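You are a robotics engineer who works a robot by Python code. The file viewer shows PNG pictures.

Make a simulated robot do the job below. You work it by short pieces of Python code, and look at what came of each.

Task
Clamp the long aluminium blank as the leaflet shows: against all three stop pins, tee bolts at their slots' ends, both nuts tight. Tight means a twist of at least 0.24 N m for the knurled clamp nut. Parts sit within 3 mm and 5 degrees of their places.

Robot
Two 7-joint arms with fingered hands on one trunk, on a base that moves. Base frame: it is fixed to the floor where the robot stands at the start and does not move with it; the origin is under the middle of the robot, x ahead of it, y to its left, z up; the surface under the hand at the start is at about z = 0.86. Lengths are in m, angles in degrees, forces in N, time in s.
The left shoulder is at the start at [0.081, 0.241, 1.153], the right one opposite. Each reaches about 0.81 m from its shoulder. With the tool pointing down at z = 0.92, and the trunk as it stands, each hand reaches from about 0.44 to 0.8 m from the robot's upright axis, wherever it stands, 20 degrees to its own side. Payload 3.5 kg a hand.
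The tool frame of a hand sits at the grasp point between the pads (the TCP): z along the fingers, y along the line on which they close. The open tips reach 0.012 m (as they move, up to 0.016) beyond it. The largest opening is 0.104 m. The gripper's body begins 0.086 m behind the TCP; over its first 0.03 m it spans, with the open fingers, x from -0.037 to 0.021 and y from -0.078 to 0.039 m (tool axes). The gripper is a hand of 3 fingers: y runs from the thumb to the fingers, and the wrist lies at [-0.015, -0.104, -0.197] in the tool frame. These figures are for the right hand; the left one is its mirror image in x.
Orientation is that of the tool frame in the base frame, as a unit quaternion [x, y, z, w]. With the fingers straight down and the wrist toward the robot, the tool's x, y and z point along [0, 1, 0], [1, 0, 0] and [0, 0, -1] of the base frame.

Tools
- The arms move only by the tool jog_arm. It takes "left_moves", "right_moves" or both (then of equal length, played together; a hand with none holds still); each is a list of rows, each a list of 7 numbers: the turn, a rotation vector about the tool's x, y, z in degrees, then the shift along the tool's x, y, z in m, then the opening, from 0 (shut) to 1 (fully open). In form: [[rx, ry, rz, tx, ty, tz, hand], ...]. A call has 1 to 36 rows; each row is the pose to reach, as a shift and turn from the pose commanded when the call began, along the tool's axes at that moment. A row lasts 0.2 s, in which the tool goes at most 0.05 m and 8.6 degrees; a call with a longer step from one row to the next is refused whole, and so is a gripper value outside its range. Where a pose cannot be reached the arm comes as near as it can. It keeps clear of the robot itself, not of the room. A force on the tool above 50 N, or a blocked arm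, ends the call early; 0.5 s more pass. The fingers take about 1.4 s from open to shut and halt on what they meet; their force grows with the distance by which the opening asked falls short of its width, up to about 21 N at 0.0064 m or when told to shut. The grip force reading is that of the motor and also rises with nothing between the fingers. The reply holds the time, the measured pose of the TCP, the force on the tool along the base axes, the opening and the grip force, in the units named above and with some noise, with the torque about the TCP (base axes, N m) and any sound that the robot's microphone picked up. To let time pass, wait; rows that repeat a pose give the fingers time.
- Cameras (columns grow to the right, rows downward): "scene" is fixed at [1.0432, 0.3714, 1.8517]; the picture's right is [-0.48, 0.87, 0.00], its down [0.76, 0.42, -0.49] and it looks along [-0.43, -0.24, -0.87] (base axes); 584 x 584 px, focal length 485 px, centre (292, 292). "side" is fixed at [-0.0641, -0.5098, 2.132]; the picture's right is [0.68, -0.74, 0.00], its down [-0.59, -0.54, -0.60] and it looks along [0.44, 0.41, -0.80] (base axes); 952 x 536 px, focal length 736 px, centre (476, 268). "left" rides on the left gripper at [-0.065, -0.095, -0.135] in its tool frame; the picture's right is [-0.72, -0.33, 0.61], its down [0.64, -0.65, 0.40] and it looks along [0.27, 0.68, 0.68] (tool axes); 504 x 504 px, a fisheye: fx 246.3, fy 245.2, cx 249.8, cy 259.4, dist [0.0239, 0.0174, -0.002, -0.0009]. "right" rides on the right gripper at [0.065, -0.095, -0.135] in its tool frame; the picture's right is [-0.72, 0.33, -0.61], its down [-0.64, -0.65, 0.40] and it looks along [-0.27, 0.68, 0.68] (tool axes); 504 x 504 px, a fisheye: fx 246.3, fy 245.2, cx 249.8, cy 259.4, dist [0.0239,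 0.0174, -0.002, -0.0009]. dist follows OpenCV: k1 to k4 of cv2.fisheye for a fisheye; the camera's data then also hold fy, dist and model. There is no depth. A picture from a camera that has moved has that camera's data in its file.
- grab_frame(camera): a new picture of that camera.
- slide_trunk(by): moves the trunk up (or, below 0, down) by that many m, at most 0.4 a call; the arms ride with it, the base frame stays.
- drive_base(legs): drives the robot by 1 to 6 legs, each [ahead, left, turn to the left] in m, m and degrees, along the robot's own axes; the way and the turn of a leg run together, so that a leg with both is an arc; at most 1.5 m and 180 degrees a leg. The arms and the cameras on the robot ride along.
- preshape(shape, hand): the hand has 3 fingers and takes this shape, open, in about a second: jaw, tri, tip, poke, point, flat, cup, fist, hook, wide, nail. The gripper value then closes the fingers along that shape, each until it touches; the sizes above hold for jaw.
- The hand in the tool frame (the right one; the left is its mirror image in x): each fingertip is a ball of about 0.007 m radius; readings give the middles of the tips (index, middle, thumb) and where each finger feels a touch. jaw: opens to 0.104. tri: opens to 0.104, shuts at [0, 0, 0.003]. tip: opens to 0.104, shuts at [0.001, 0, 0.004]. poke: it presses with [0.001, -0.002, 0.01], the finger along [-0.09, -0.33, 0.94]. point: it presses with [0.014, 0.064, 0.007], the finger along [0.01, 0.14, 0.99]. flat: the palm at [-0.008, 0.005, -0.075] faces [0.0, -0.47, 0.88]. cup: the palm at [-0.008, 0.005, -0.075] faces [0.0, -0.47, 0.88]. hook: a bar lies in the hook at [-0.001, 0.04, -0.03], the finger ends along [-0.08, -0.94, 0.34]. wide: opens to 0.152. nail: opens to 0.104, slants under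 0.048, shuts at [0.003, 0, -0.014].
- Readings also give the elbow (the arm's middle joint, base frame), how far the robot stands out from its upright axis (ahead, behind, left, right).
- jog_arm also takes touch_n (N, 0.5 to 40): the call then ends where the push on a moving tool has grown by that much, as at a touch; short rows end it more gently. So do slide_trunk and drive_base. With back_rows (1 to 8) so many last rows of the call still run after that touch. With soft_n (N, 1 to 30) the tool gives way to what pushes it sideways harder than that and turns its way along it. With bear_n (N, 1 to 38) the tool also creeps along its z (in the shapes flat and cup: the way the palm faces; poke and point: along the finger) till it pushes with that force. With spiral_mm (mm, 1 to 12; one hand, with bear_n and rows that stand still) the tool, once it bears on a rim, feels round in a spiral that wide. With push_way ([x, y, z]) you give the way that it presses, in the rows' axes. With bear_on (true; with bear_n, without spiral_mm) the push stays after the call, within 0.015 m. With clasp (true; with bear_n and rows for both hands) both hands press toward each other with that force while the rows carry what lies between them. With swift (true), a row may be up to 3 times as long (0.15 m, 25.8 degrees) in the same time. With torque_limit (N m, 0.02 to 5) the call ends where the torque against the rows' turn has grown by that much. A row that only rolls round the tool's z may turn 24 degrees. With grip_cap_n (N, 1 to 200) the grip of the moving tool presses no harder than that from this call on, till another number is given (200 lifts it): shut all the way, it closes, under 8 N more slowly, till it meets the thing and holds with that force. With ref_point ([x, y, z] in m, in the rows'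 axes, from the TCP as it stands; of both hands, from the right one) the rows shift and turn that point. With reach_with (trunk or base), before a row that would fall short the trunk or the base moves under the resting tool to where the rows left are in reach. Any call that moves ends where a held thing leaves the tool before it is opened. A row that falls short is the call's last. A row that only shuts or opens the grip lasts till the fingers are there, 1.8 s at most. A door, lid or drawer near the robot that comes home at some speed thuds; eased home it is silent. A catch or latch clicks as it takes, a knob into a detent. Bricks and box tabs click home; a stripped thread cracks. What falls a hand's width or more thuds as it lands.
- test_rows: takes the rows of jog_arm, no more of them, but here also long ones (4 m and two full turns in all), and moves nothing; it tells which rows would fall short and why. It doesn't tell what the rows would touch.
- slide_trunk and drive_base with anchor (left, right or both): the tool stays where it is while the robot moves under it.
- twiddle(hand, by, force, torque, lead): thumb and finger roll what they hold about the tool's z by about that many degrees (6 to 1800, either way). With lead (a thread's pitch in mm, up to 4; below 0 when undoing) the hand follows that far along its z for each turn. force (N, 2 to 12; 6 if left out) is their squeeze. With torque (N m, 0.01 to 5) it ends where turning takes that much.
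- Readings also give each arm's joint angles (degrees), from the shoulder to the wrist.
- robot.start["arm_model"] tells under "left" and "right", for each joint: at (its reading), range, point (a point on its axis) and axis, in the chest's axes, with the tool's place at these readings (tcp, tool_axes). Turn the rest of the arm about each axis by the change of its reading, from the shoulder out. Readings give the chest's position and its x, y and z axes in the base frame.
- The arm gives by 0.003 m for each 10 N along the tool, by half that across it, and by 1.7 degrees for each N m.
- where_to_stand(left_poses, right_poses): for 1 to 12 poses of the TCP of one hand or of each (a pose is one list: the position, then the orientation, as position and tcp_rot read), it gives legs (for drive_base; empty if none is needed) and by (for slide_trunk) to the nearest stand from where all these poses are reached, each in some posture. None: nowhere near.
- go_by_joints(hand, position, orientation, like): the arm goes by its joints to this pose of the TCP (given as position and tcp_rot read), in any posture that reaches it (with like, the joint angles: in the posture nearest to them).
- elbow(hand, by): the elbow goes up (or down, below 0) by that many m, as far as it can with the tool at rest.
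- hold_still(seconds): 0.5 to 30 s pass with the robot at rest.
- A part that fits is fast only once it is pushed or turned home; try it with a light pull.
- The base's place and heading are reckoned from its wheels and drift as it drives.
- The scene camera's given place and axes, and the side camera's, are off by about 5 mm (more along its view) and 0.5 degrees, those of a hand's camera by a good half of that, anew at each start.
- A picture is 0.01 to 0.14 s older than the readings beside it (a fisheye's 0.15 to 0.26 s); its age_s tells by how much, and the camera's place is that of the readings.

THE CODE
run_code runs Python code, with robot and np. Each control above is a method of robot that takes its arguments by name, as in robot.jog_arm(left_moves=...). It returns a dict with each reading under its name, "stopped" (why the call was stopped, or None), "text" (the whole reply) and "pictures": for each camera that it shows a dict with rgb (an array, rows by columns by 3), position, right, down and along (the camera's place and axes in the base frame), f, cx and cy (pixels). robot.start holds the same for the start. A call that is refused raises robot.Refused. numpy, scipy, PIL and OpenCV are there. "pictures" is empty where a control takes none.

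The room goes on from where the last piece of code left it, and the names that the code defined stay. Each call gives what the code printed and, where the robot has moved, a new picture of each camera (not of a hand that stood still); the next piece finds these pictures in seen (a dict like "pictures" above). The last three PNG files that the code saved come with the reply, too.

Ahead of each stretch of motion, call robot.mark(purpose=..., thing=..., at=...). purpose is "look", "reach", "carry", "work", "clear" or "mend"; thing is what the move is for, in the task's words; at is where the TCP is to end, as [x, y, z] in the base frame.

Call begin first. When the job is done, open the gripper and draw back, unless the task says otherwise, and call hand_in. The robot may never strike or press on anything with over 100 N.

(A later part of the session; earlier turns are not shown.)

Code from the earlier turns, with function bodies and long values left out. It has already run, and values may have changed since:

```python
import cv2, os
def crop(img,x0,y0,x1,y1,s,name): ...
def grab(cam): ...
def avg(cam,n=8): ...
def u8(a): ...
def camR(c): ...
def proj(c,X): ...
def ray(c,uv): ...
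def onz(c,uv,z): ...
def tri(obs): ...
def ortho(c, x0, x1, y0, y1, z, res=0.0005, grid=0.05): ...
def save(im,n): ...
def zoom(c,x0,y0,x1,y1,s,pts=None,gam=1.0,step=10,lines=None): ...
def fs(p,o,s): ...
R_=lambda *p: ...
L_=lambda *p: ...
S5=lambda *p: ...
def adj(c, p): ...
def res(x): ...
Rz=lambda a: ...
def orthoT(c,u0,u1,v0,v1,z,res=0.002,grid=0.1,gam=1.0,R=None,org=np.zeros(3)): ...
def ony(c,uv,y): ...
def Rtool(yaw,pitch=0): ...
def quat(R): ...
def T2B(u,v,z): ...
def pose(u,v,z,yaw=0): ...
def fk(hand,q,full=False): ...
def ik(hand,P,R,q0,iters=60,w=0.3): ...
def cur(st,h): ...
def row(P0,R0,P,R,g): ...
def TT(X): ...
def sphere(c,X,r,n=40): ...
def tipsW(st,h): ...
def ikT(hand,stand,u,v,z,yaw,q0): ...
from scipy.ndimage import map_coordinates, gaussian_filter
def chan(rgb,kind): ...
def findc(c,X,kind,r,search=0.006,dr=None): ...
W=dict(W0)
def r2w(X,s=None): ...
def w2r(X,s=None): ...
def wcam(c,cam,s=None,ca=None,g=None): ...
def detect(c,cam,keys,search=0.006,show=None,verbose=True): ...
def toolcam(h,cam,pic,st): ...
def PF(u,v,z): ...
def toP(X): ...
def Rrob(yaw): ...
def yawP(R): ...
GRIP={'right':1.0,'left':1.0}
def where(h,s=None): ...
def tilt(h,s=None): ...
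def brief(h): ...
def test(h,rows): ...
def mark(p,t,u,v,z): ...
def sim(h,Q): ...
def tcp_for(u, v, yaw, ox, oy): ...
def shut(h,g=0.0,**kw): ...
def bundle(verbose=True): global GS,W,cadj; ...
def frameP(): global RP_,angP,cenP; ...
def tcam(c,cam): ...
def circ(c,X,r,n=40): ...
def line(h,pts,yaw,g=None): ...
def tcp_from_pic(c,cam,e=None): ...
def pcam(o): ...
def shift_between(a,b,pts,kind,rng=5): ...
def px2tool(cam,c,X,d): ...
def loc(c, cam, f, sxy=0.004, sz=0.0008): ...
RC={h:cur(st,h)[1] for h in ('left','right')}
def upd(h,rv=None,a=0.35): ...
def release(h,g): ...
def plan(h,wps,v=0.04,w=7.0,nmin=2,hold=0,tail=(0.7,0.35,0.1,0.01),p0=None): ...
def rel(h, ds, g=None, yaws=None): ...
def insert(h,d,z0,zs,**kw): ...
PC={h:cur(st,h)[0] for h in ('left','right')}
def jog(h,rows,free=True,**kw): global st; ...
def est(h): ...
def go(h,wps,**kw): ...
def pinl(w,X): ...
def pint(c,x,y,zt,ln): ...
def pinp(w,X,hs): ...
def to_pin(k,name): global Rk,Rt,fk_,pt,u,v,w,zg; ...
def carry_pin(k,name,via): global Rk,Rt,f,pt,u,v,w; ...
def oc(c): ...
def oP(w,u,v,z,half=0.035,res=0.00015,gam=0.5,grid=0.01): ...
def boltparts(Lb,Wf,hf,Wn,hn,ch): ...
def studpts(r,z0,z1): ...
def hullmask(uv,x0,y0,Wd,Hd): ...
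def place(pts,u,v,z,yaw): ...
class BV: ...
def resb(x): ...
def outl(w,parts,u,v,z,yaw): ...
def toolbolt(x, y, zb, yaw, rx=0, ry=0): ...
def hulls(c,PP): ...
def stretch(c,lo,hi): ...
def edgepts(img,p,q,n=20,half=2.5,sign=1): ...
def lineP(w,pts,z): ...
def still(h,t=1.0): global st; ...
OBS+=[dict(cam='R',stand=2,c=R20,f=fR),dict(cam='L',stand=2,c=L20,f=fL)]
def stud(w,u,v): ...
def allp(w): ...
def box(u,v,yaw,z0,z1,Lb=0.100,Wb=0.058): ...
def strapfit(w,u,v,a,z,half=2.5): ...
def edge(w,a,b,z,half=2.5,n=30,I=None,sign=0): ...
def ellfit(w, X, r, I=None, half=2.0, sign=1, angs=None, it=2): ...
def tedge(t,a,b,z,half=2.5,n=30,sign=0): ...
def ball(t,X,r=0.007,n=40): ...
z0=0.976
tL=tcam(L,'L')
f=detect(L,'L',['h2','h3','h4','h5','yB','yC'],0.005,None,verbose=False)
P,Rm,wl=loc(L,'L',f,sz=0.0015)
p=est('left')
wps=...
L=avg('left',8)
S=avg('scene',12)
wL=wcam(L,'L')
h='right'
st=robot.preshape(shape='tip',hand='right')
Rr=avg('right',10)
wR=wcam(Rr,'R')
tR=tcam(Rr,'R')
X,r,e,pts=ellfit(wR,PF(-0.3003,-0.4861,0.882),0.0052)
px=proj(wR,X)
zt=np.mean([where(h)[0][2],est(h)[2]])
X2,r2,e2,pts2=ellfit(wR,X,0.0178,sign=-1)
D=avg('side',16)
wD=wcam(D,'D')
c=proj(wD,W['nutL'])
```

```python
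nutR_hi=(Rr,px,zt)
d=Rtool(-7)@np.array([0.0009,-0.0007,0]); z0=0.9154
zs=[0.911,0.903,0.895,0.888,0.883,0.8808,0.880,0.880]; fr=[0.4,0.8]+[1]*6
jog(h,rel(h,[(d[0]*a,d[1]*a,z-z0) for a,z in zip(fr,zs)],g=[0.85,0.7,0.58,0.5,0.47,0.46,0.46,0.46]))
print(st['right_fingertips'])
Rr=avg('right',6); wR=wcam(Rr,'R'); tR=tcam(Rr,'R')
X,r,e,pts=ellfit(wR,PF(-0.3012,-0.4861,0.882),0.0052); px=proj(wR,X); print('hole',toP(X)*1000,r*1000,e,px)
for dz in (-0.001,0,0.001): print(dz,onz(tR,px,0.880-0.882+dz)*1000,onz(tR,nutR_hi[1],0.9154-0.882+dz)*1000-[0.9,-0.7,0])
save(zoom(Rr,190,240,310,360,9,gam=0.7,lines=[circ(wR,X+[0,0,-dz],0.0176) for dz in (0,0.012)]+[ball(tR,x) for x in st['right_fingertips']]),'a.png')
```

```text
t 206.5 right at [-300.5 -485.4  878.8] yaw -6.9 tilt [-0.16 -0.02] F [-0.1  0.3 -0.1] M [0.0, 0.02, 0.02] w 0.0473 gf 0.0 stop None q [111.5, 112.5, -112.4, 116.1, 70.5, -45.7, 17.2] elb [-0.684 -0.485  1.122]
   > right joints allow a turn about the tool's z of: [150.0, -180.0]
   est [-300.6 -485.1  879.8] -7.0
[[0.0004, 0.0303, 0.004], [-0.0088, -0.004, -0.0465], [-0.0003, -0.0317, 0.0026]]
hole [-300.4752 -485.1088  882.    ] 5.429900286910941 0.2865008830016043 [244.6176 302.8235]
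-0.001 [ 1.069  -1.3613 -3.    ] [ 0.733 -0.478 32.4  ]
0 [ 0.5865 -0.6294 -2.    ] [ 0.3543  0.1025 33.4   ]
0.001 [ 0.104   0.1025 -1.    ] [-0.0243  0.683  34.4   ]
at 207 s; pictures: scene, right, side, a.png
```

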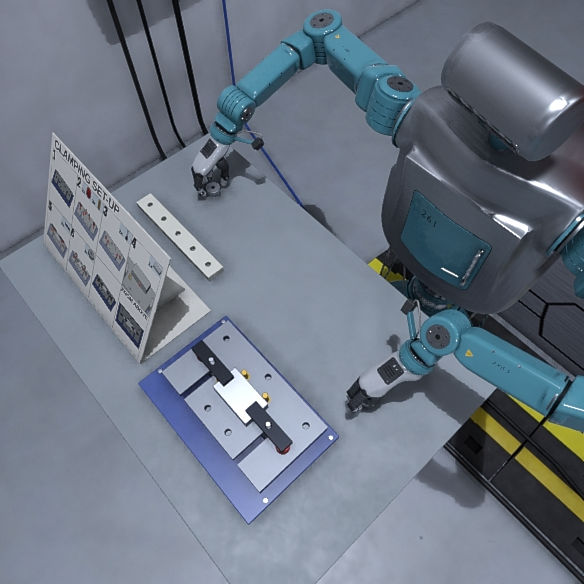

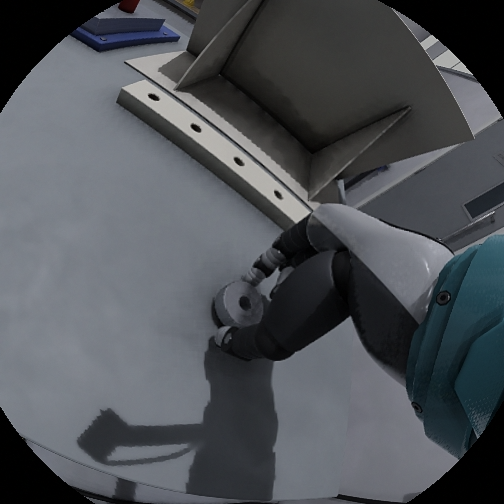

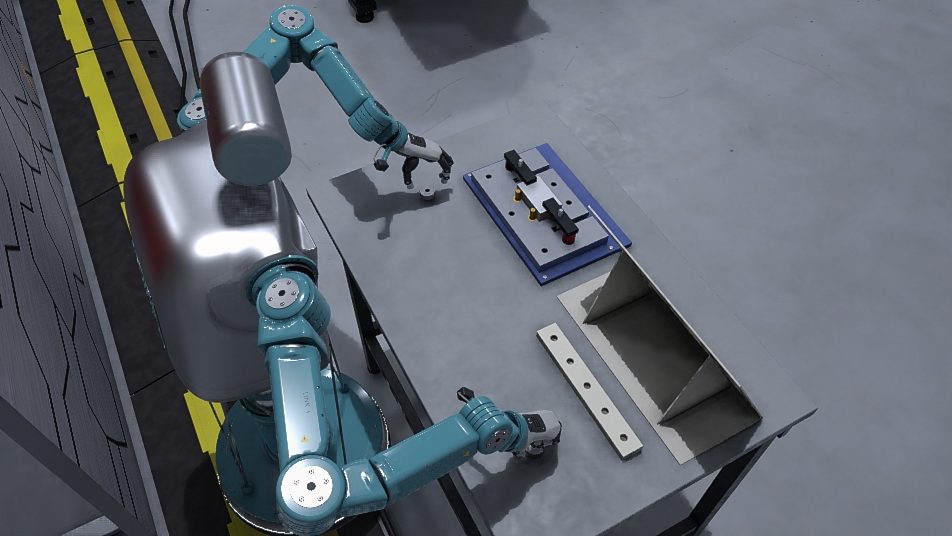

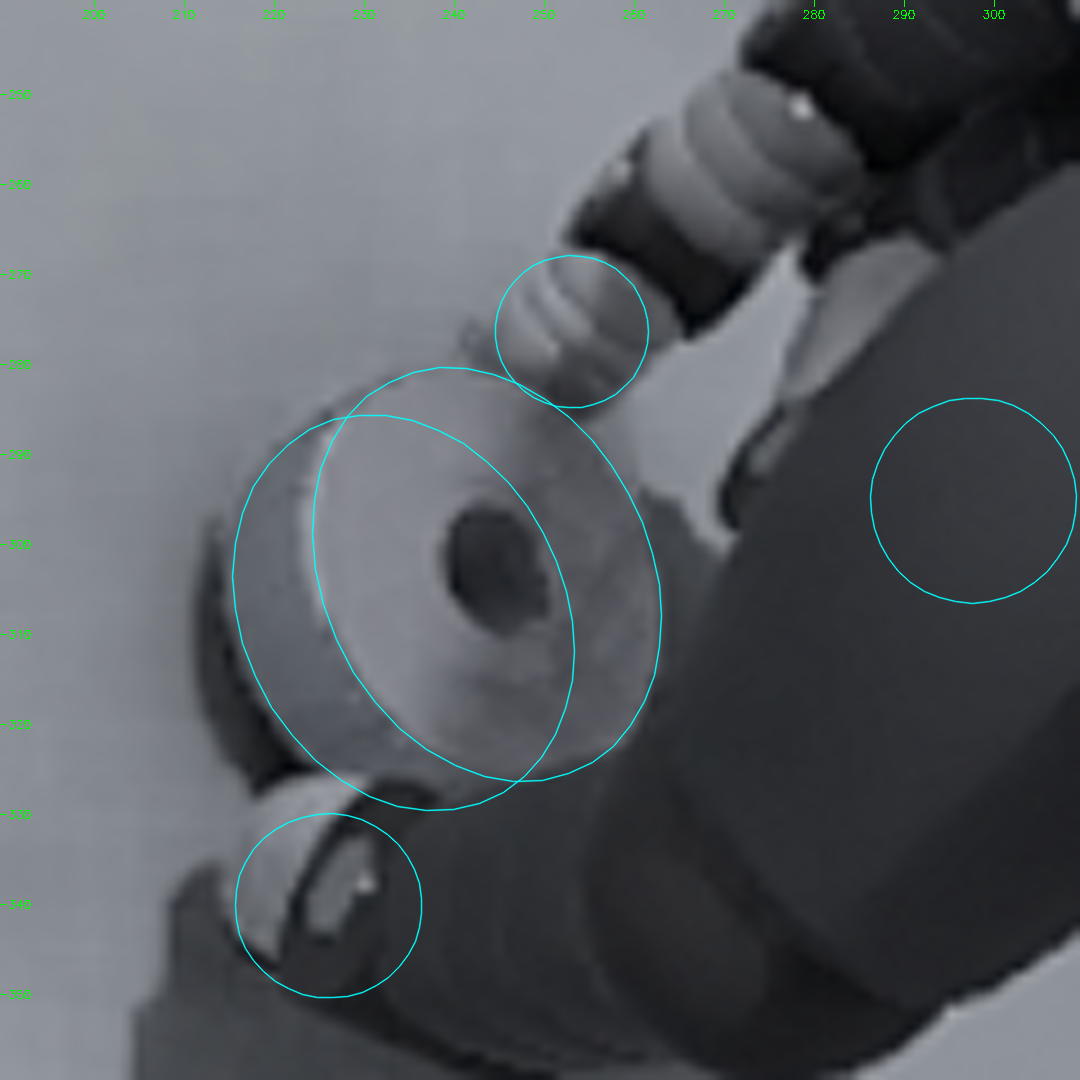

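```python
jog(h,[[0,0,0,0,0,0,0.0]],grip_cap_n=9)
print(st['right_fingertips'])
Rr=avg('right',5); nutR_grip=Rr; wR=wcam(Rr,'R'); tR=tcam(Rr,'R')
X,r,e,pts=ellfit(wR,PF(-0.3005,-0.4852,0.882),0.0052); px=proj(wR,X); print('hole',px,onz(tR,px,-0.002)*1000)
assert 0.029<st['right_grip_width']<0.037 and len(st.get('right_touch',[]))>=2 and np.linalg.norm(px-[244.6,302.8])<3
p=est(h)
wps=[(p[0],p[1],0.895,-7,0),(-0.293,-0.465,0.93,-6.5,0),(-0.26,-0.36,0.965,-5,0),(-0.165,-0.175,0.99,-2.5,0),(-0.04,-0.09,0.991,-0.3,0),(0.0005,-0.084,0.9835,0,0)]
mark('carry','knurled clamp nut (right)',0,-0.084,0.976)
go(h,wps,v=0.036,tail=(0.7,0.45,0.25,0.1,0.01),hold=2)
Rr=avg('right',8); L=avg('left',8)
save(zoom(Rr,160,240,310,390,9,gam=0.7),'a.png')
save(zoom(L,230,0,350,120,10,gam=0.7),'b.png')
```

```text
t 208.1 right at [-300.3 -485.2  878.8] yaw -6.9 tilt [-0.07 -0.09] F [-0.4  0.3 -0.4] M [0.02, -0.03, 0.0] w 0.0309 gf 8.9 stop None q [111.5, 112.5, -112.4, 116.2, 70.5, -45.6, 17.2] elb [-0.684 -0.485  1.122]
   > left_mean force: [-0.03, 0.28, 0.02]
   > right_mean force: [-0.21, 0.01, -0.06]
   > right_touch: [[-0.0011, 0.0178, 0.0039], -, [-0.0003, -0.0169, 0.0036]]
   > right joints allow a turn about the tool's z of: [150.0, -180.0]
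   est [-300.5 -485.2  879.5] -6.9
[[0.0006, 0.0214, 0.0035], [-0.009, -0.0039, -0.0522], [0.0001, -0.0222, 0.0029]]
hole [245.3894 302.0873] [ 0.2557  0.3312 -2.    ]
23 rows: every row is in reach
t 212.8 right at [ -0.6 -83.9 982.6] yaw 0.1 tilt [ 0.09 -0.07] F [ 1.1 -0.5 -2.5] M [-0.01, -0.01, 0.02] w 0.0307 gf 8.5 stop None q [108.3, 23.6, -97.9, 72.9, 68.3, -64.7, 56.2] elb [-0.307 -0.289  1.184]
   > left_mean force: [-0.15, -0.33, 0.38]
   > right_mean force: [0.2, 0.3, -1.14]
   > right_touch: [[-0.0003, 0.0174, 0.0036], -, [-0.0003, -0.0171, 0.0028]]
   > right joints allow a turn about the tool's z of: [60.0, -70.0]
   est [ -0.1 -83.9 983. ] 0.0
at 213 s; pictures: scene, right, side, a.png, b.png
```

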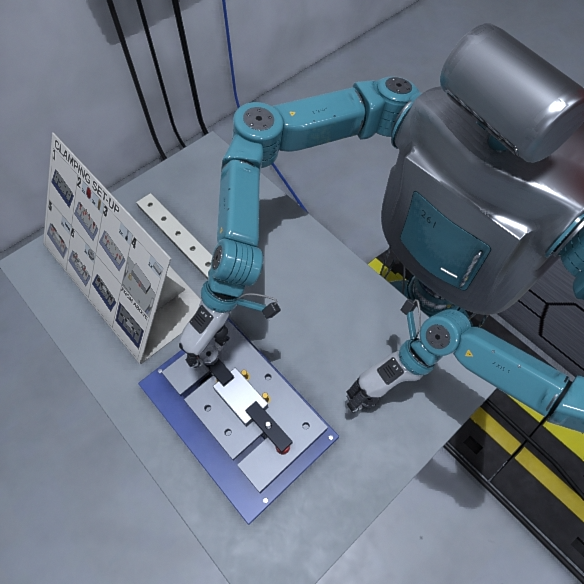

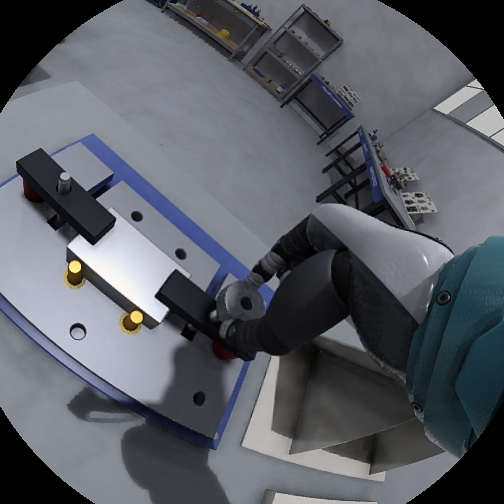

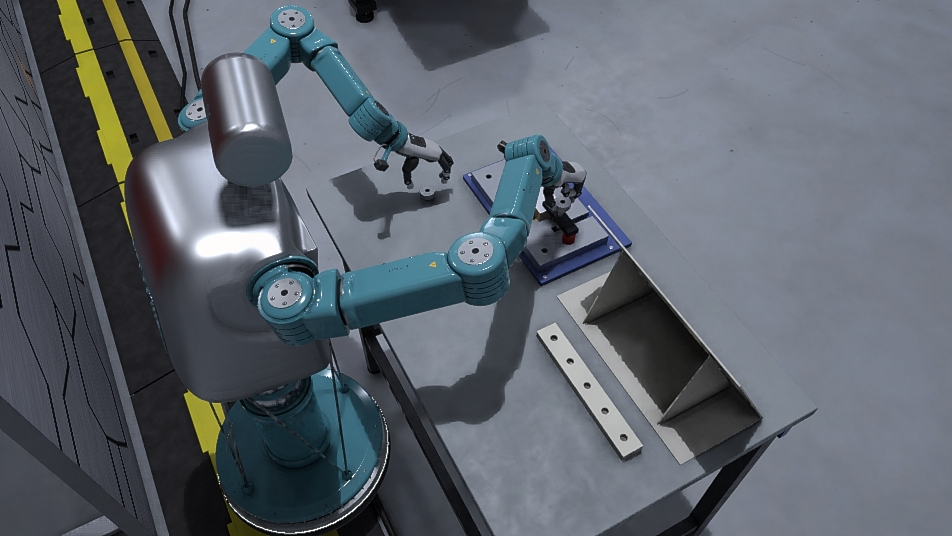

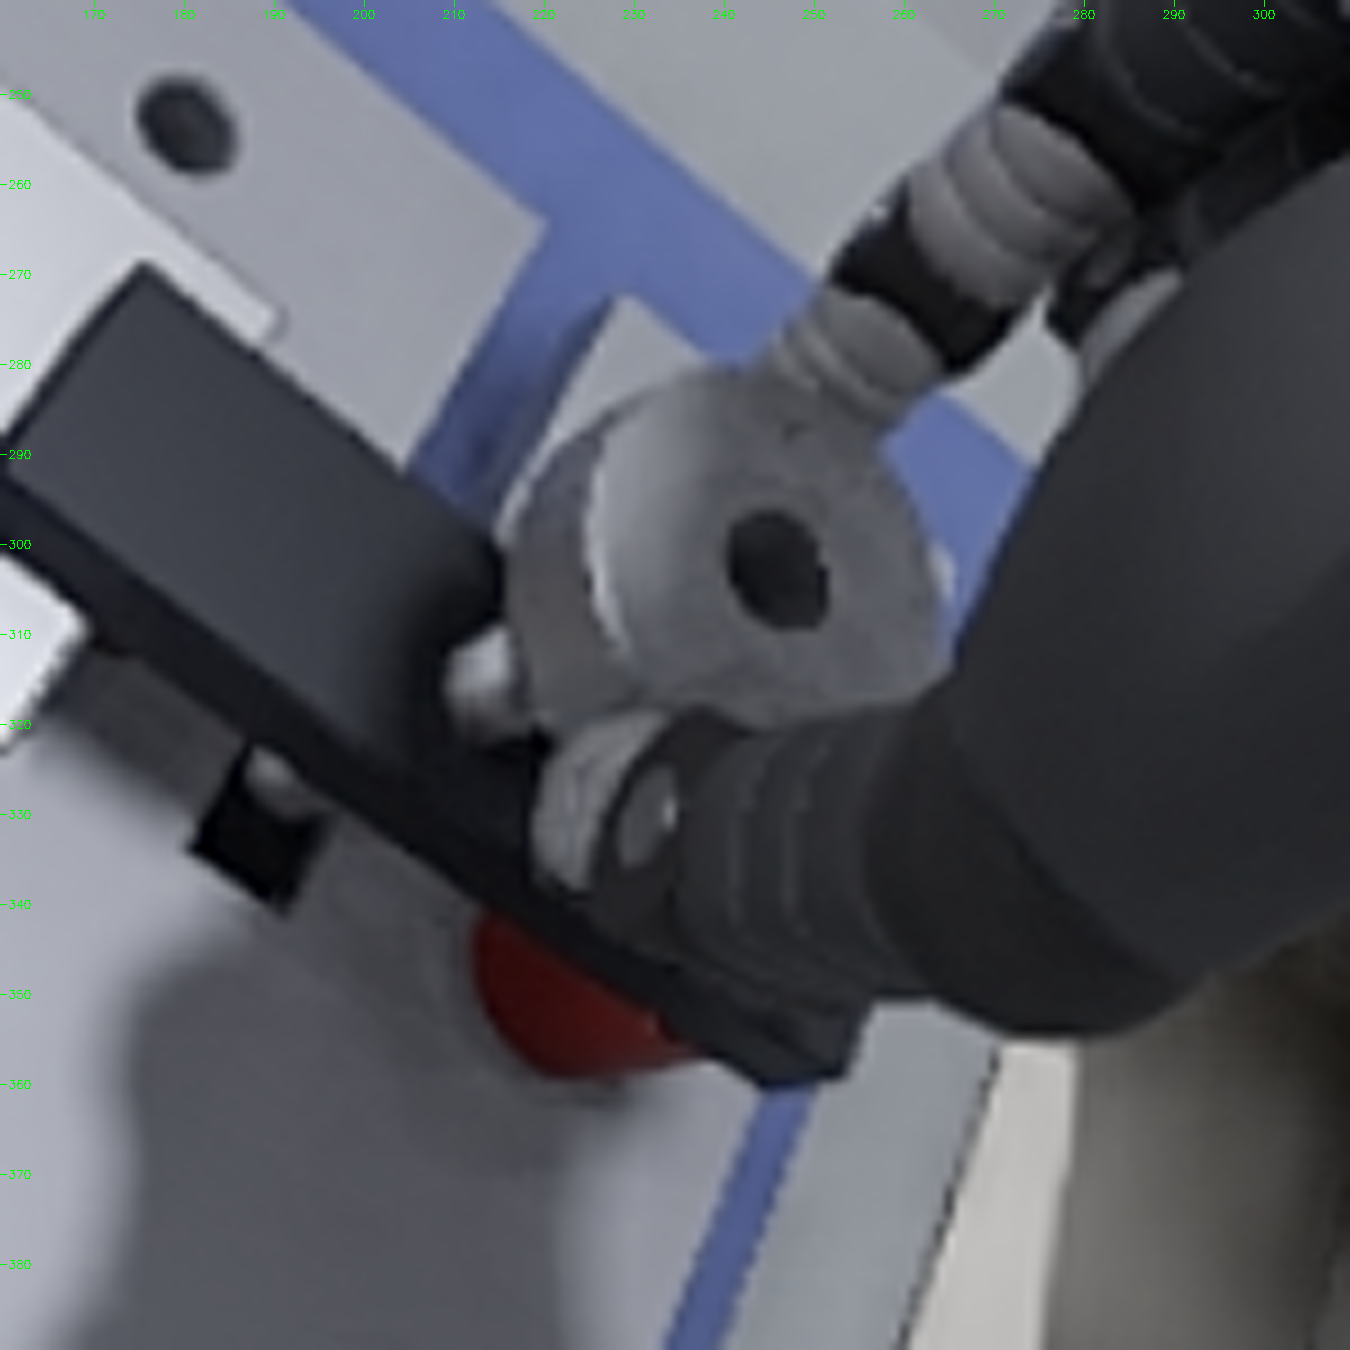

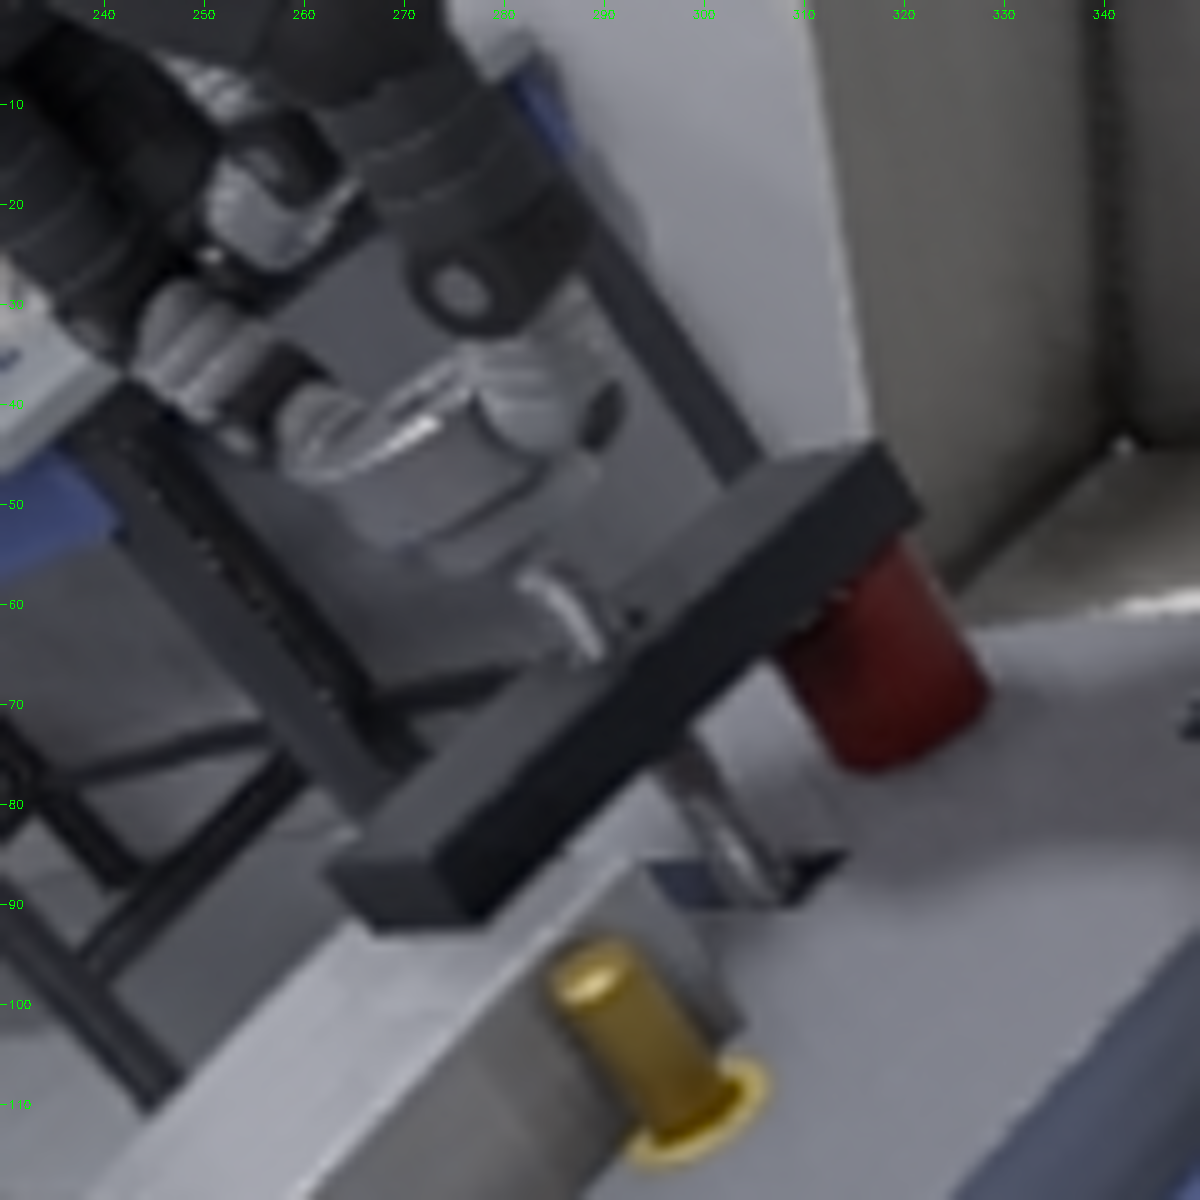

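```python
f=detect(Rr,'R',['h1','h2','h4','h5','yB','yC'],0.004,None,verbose=False)
P,Rm,wl=loc(Rr,'R',f); print('TCP',P*1000,'yaw',np.degrees(np.arctan2(Rm[1,1],Rm[0,1])),'tilt',np.degrees(Rm[:2,2]))
tR=tcam(Rr,'R')
X,r,e,pts=ellfit(wl,PF(P[0],P[1],P[2]+0.002),0.0053); px=proj(wl,X); print('hole',toP(X)*1000,r*1000,e,px,onz(tR,px,-0.002)*1000)
def tcirc(t,c,r,n=60):
    s=np.linspace(0,2*np.pi,n); return proj(t,np.array(c)+r*np.c_[np.cos(s),np.sin(s),0*s])
c1=onz(tR,px,-0.002); c0=np.array([0.00026,0.00033,-0.002])
l1=[tcirc(tR,c1+[0,0,dz],0.0177) for dz in (0,0.012)]+[tcirc(tR,c1,0.0053)]+[circ(wl,PF(0,-0.084,z),0.005) for z in (0.9,0.942)]
l0=[tcirc(tR,c0+[0,0,dz],0.0177) for dz in (0,0.012)]+[tcirc(tR,c0,0.0053)]
save(np.hstack([zoom(Rr,180,265,280,345,10,gam=0.7,lines=l1),zoom(nutR_grip,180,265,280,345,10,gam=0.7,lines=l0)]),'a.png')
```

```text
loc shift mm [-0.1  0.4 -0.3] res 0.59
TCP [  0.642  -85.0735 982.8659] yaw -0.07915462847711273 tilt [ 0.2448 -0.0443]
hole [  0.737  -85.5605 984.8659] 5.2718000429410115 0.19270699232461108 [246.0261 302.9113] [-0.4881  0.1037 -2.    ]
at 213 s; pictures: a.png
```

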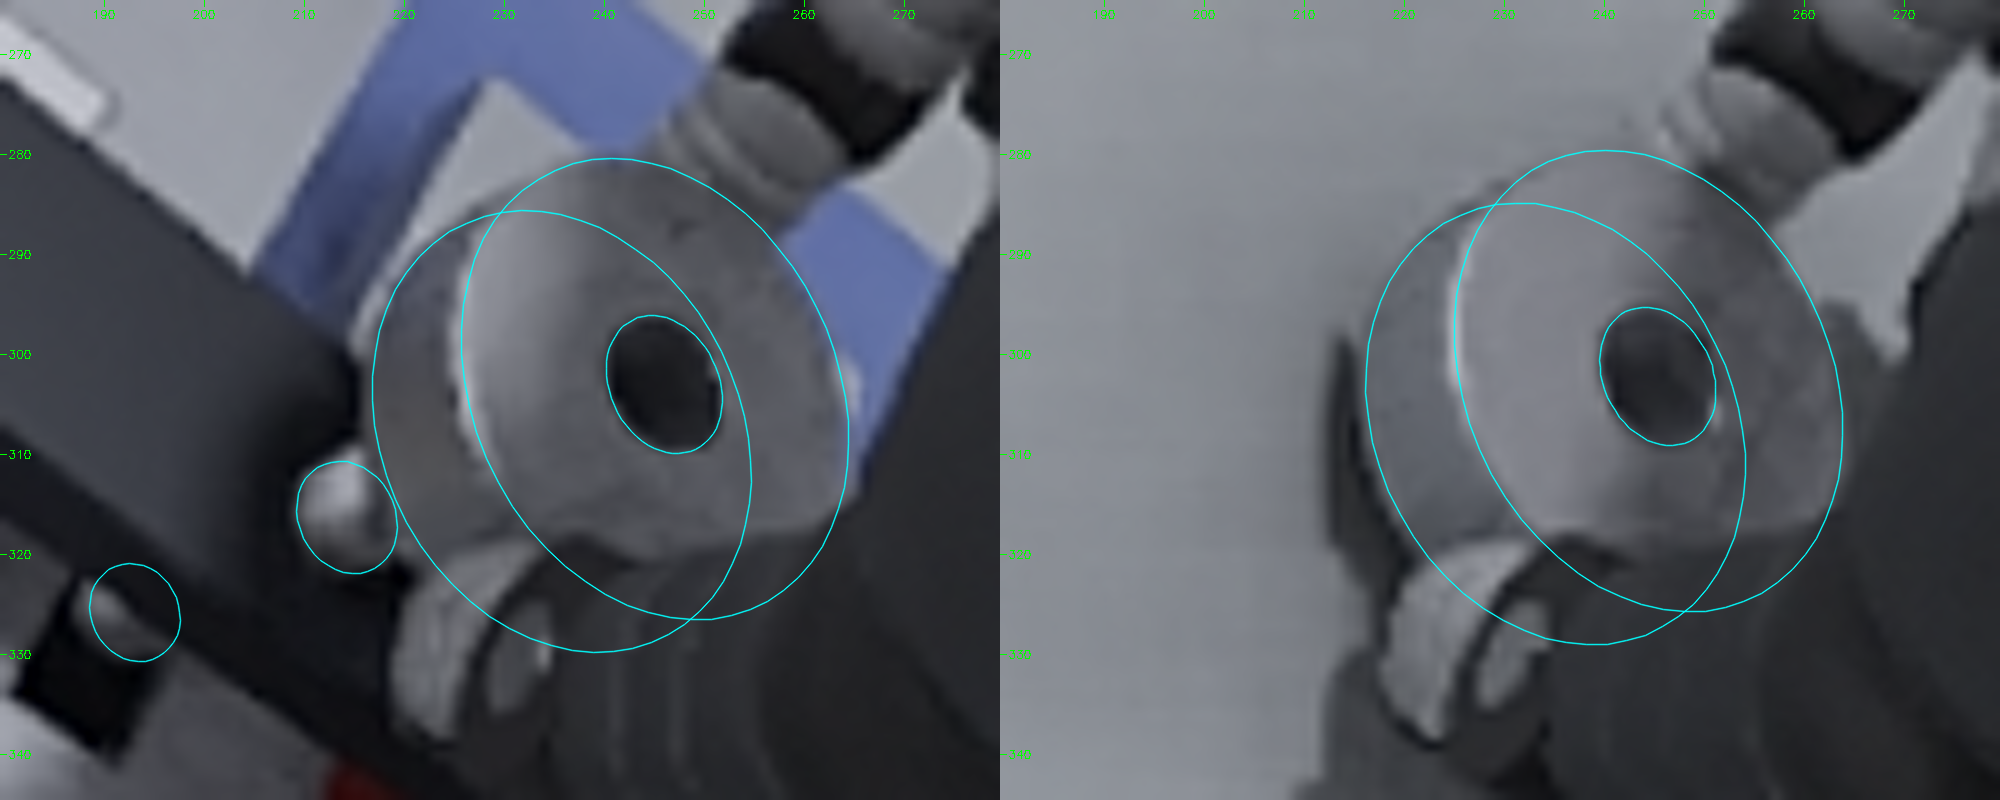

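```python
z0=0.983
insert(h,(-0.0007,0.0013),z0,[0.9815,0.980,0.978,0.9765,0.975,0.9735,0.972,0.9705,0.969,0.967,0.965,0.963,0.961],touch_n=2.0)
Rr=avg('right',6); L=avg('left',6)
f=detect(Rr,'R',['h1','h2','h4','h5','yB','yC'],0.004,None,verbose=False)
P,Rm,wl=loc(Rr,'R',f); print('TCP',P*1000,'yaw',np.degrees(np.arctan2(Rm[1,1],Rm[0,1])),'tilt',np.degrees(Rm[:2,2]))
X,r,e,pts=ellfit(wl,PF(P[0],P[1],P[2]+0.002),0.0053); px=proj(wl,X); print('hole',toP(X)*1000,r*1000,e,px,onz(tR,px,-0.002)*1000)
c1=onz(tR,px,-0.002); l1=[tcirc(tR,c1+[0,0,dz],0.0177) for dz in (0,0.012)]+[tcirc(tR,c1,0.0053)]+[circ(wl,PF(0,-0.084,z),0.005) for z in (0.9,0.942)]
save(np.hstack([zoom(Rr,180,255,280,355,10,gam=0.7,lines=l1),zoom(L,245,15,345,115,10,gam=0.7)]),'a.png')
```

```text
t 215.7 right at [  0.5 -83.5 968.9] yaw 0.1 tilt [ 0.09 -0.07] F [ 0.3  0.6 -0.3] M [0.0, 0.0, 0.02] w 0.0304 gf 8.3 stop stopped in row 12 (right hand): the force on the tool changed by as much as was asked; the commanded pose now lies on the row's line, as far along as the tool got q [107.1, 23.3, -99.5, 72.9, 67.4, -62.8, 57.7] elb [-0.311 -0.289  1.181]
   > right_touch: [[0.0004, 0.017, 0.0036], -, [-0.0006, -0.0178, 0.0029]]
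   > right joints allow a turn about the tool's z of: [60.0, -70.0]
   > stopped in row 12 (right hand): the force on the tool changed by as much as was asked; the commanded pose now lies on the row's line, as far along as the tool got
   est [ -0.4 -82.9 968.9] 0.1
loc shift mm [ 0.1  0.2 -0.2] res 0.66
TCP [  0.5321 -83.7813 967.5932] yaw -0.02976055389956282 tilt [0.1842 0.0009]
hole [  0.5154 -84.2977 969.5932] 5.268935966368053 0.16592489624962387 [246.0025 303.0516] [-0.5164 -0.01   -2.    ]
at 216 s; pictures: scene, right, side, a.png
```

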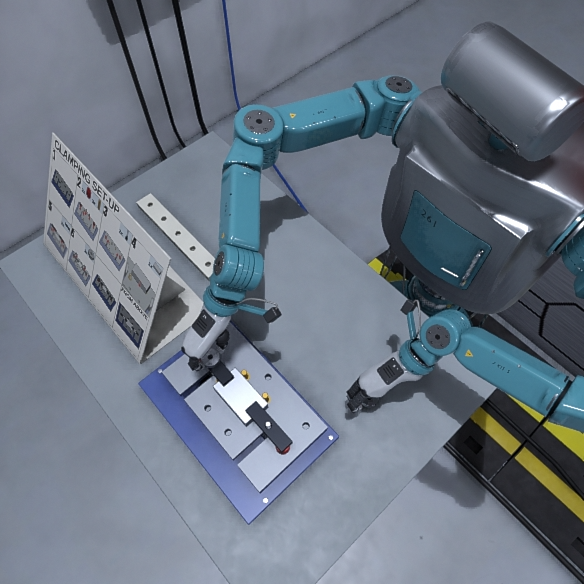

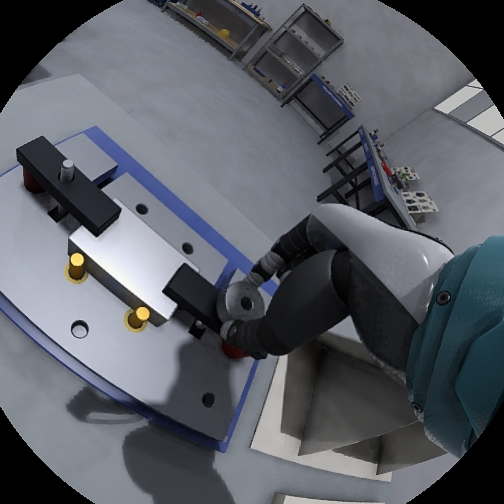

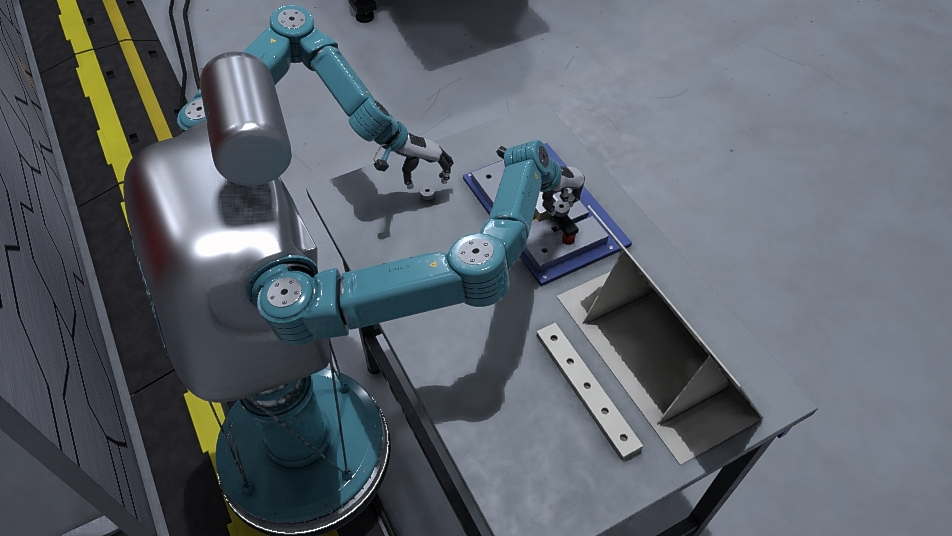

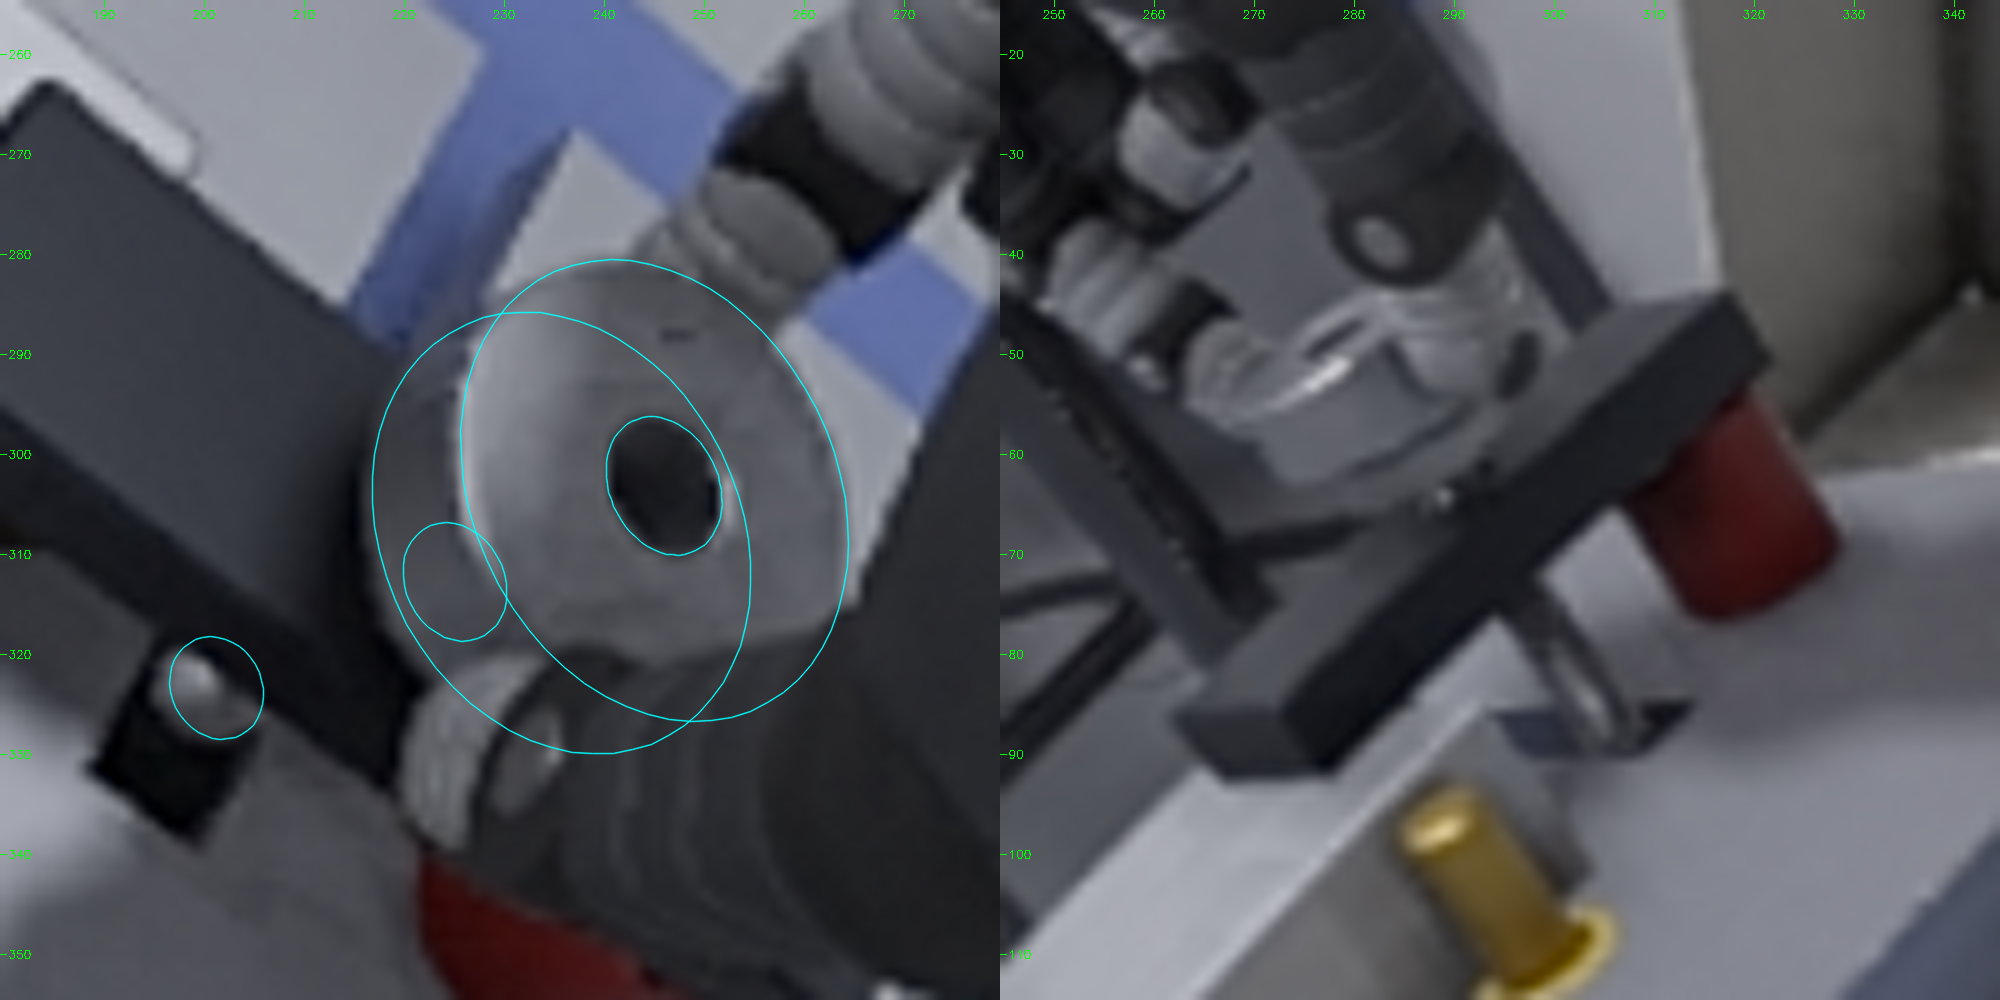

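```python
mark('work','knurled clamp nut (right)',0,-0.084,0.961)
nut0=(Rr,L,P.copy(),px.copy())
st=robot.twiddle(hand='right',by=360,force=6,torque=0.33,lead=1.5)
PC[h],RC[h]=cur(st,h); brief(h); print(st['right_fingertips'])
def nutlook(h='right',n=6,show='a.png'):
    global Rr,L,wl,P
    cam='R' if h=='right' else 'L'; s=-1 if h=='right' else 1
    c=avg(h,n); keys=['h1','h2','h4','h5','yB','yC'] if h=='right' else ['h3','h2','h4','h5','yB','yC']
    f=detect(c,cam,keys,0.004,None,verbose=False)
    P,Rm,wl=loc(c,cam,f); print('TCP',P*1000,'yaw',np.degrees(np.arctan2(Rm[1,1],Rm[0,1])).round(2))
    return c,wl,P
Rr,wl,P=nutlook(); L=avg('left',6)
X,r,e,pts=ellfit(wl,PF(0.0003,-0.084,0.9682),0.0053,half=3); px=proj(wl,X); print('hole',toP(X)*1000,r*1000,e,px)
save(np.hstack([zoom(Rr,180,255,280,355,10,gam=0.7,lines=[circ(wl,X,r)]),zoom(L,245,15,345,115,10,gam=0.7)]),'a.png')
```

```text
t 236.2 right at [ -1.2 -82.7 967.2] yaw 0.1 tilt [ 0.09 -0.07] F [ 0.4 -0.1  0.4] M [0.04, -0.01, 0.02] w 0.0297 gf 0.1 stop None q [107.0, 23.4, -99.5, 73.1, 67.2, -62.7, 57.8] elb [-0.311 -0.289  1.181]
   > fingers rolled: 361.0
   > strokes: 10
[[0.01, 0.0239, 0.0039], [-0.0088, -0.0034, -0.0517], [-0.0121, -0.0233, 0.0039]]
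loc shift mm [ 0.7  0.1 -0.4] res 0.69
TCP [ -0.2466 -83.9669 966.6686] yaw -0.04
hole [  0.7098 -83.7574 968.2   ] 5.408577977610601 0.29931765028523283 [245.3363 301.6523]
at 236 s; pictures: scene, right, side, a.png
```

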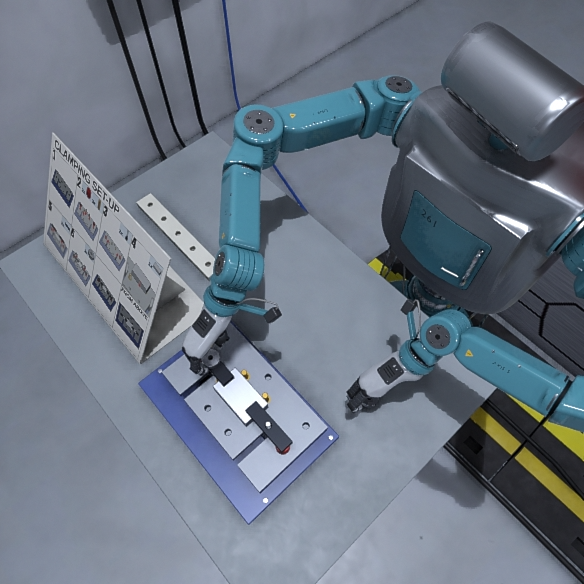

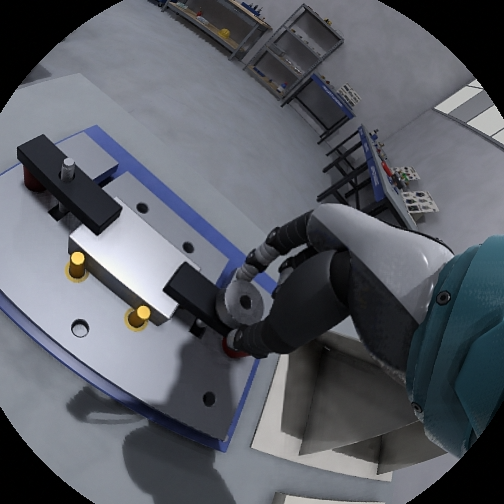

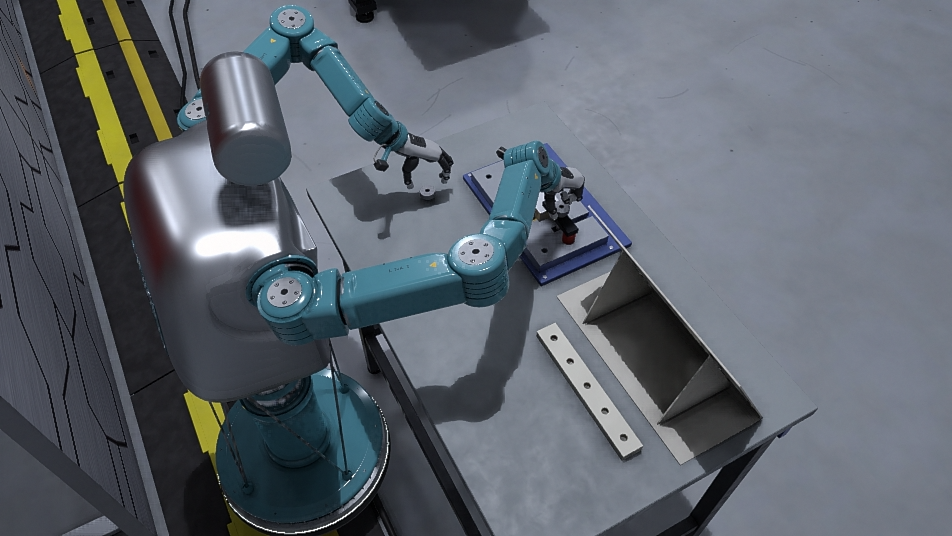

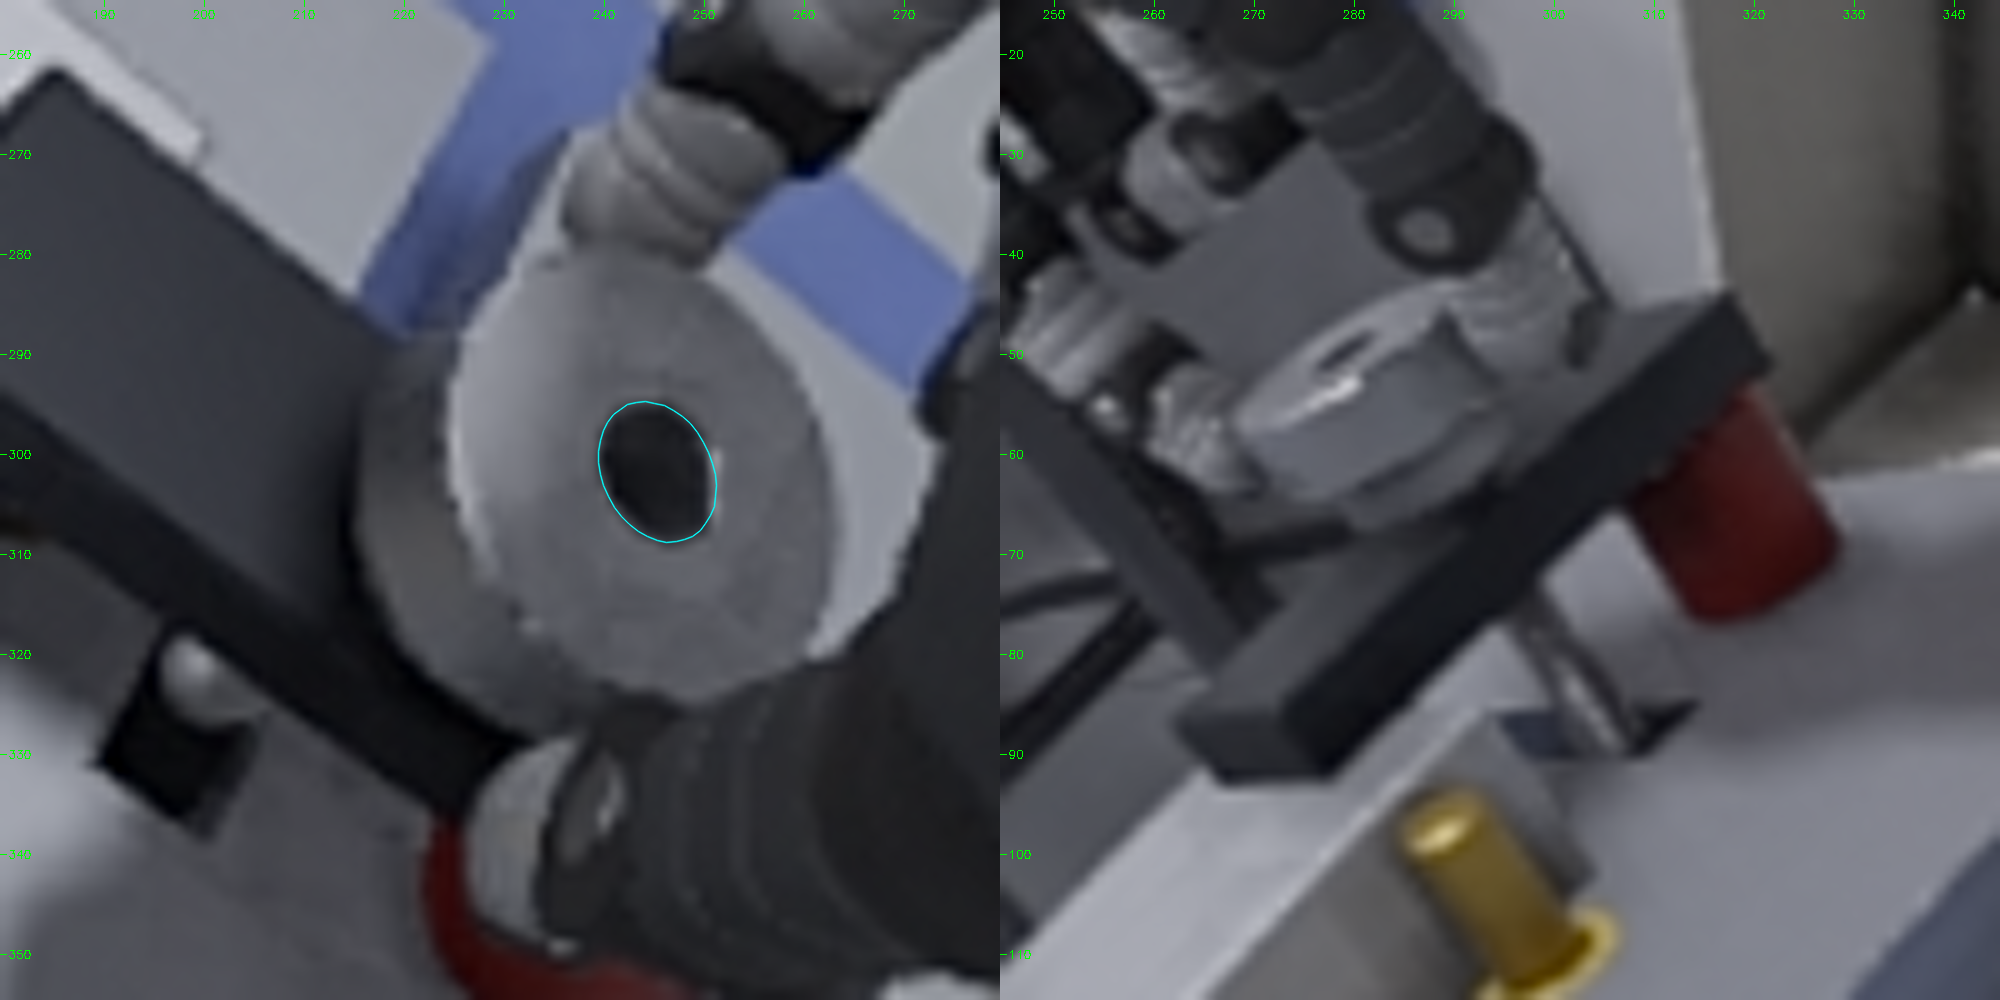

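```python
L=avg('left',12)
fL=detect(L,'L',['h1','h2','h3','yB','yC','scr1'],0.004,'b.png')
def darkc(c,p,rad=3.0,it=3):
    I=c['rgb'].mean(-1); p=np.array(p,float)
    for _ in range(it):
        g=np.arange(-rad,rad+.01,0.2); X,Y=np.meshgrid(p[0]+g,p[1]+g); V=map_coordinates(I,[Y,X],order=3); m=(X-p[0])**2+(Y-p[1])**2<rad**2
        th=(V[m].min()+np.median(V[m]))/2; wg=np.clip(th-V,0,None)*m; p=np.array([(X*wg).sum(),(Y*wg).sum()])/wg.sum()
    return p
PL,RmL,wll=loc(L,'L',{k:fL[k] for k in ['h1','h2','h3','yB','yC']})
pL1=darkc(L,(279,49.6)); pL0=darkc(nut0[1],(277.7,48.3)); print(pL0,pL1)
for z in (0.964,0.966,0.968,0.970): print(z,toP(onz(wl,px,z)).round(4),proj(wll,onz(wl,px,z)).round(2))
```

```text
h1 [-1.4064 -0.2109] 2.0 [351.8  71.1]
h2 [-2.5992  1.6028] 3.4 [301.4 130.5]
h3 [-2.1877  1.4779] 3.7 [228.8 206.7]
yB [-2.4251  1.556 ] 2.8 [299.2 111. ]
yC [-2.251   1.5093] 3.0 [268.  144.6]
scr1 [0.1029 2.0401] 1.8 [387.1  69.7]
loc shift mm [ 2.8 -1.7 -0.2] res 0.41
[277.565   48.6107] [278.8615  49.8227]
0.964 [ 0.0038 -0.0858  0.964 ] [280.4   52.04]
0.966 [ 0.0024 -0.0848  0.966 ] [279.73  51.12]
0.968 [ 0.0009 -0.0839  0.968 ] [279.06  50.18]
0.97 [-0.0006 -0.0829  0.97  ] [278.38  49.24]
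at 236 s; pictures: b.png
```

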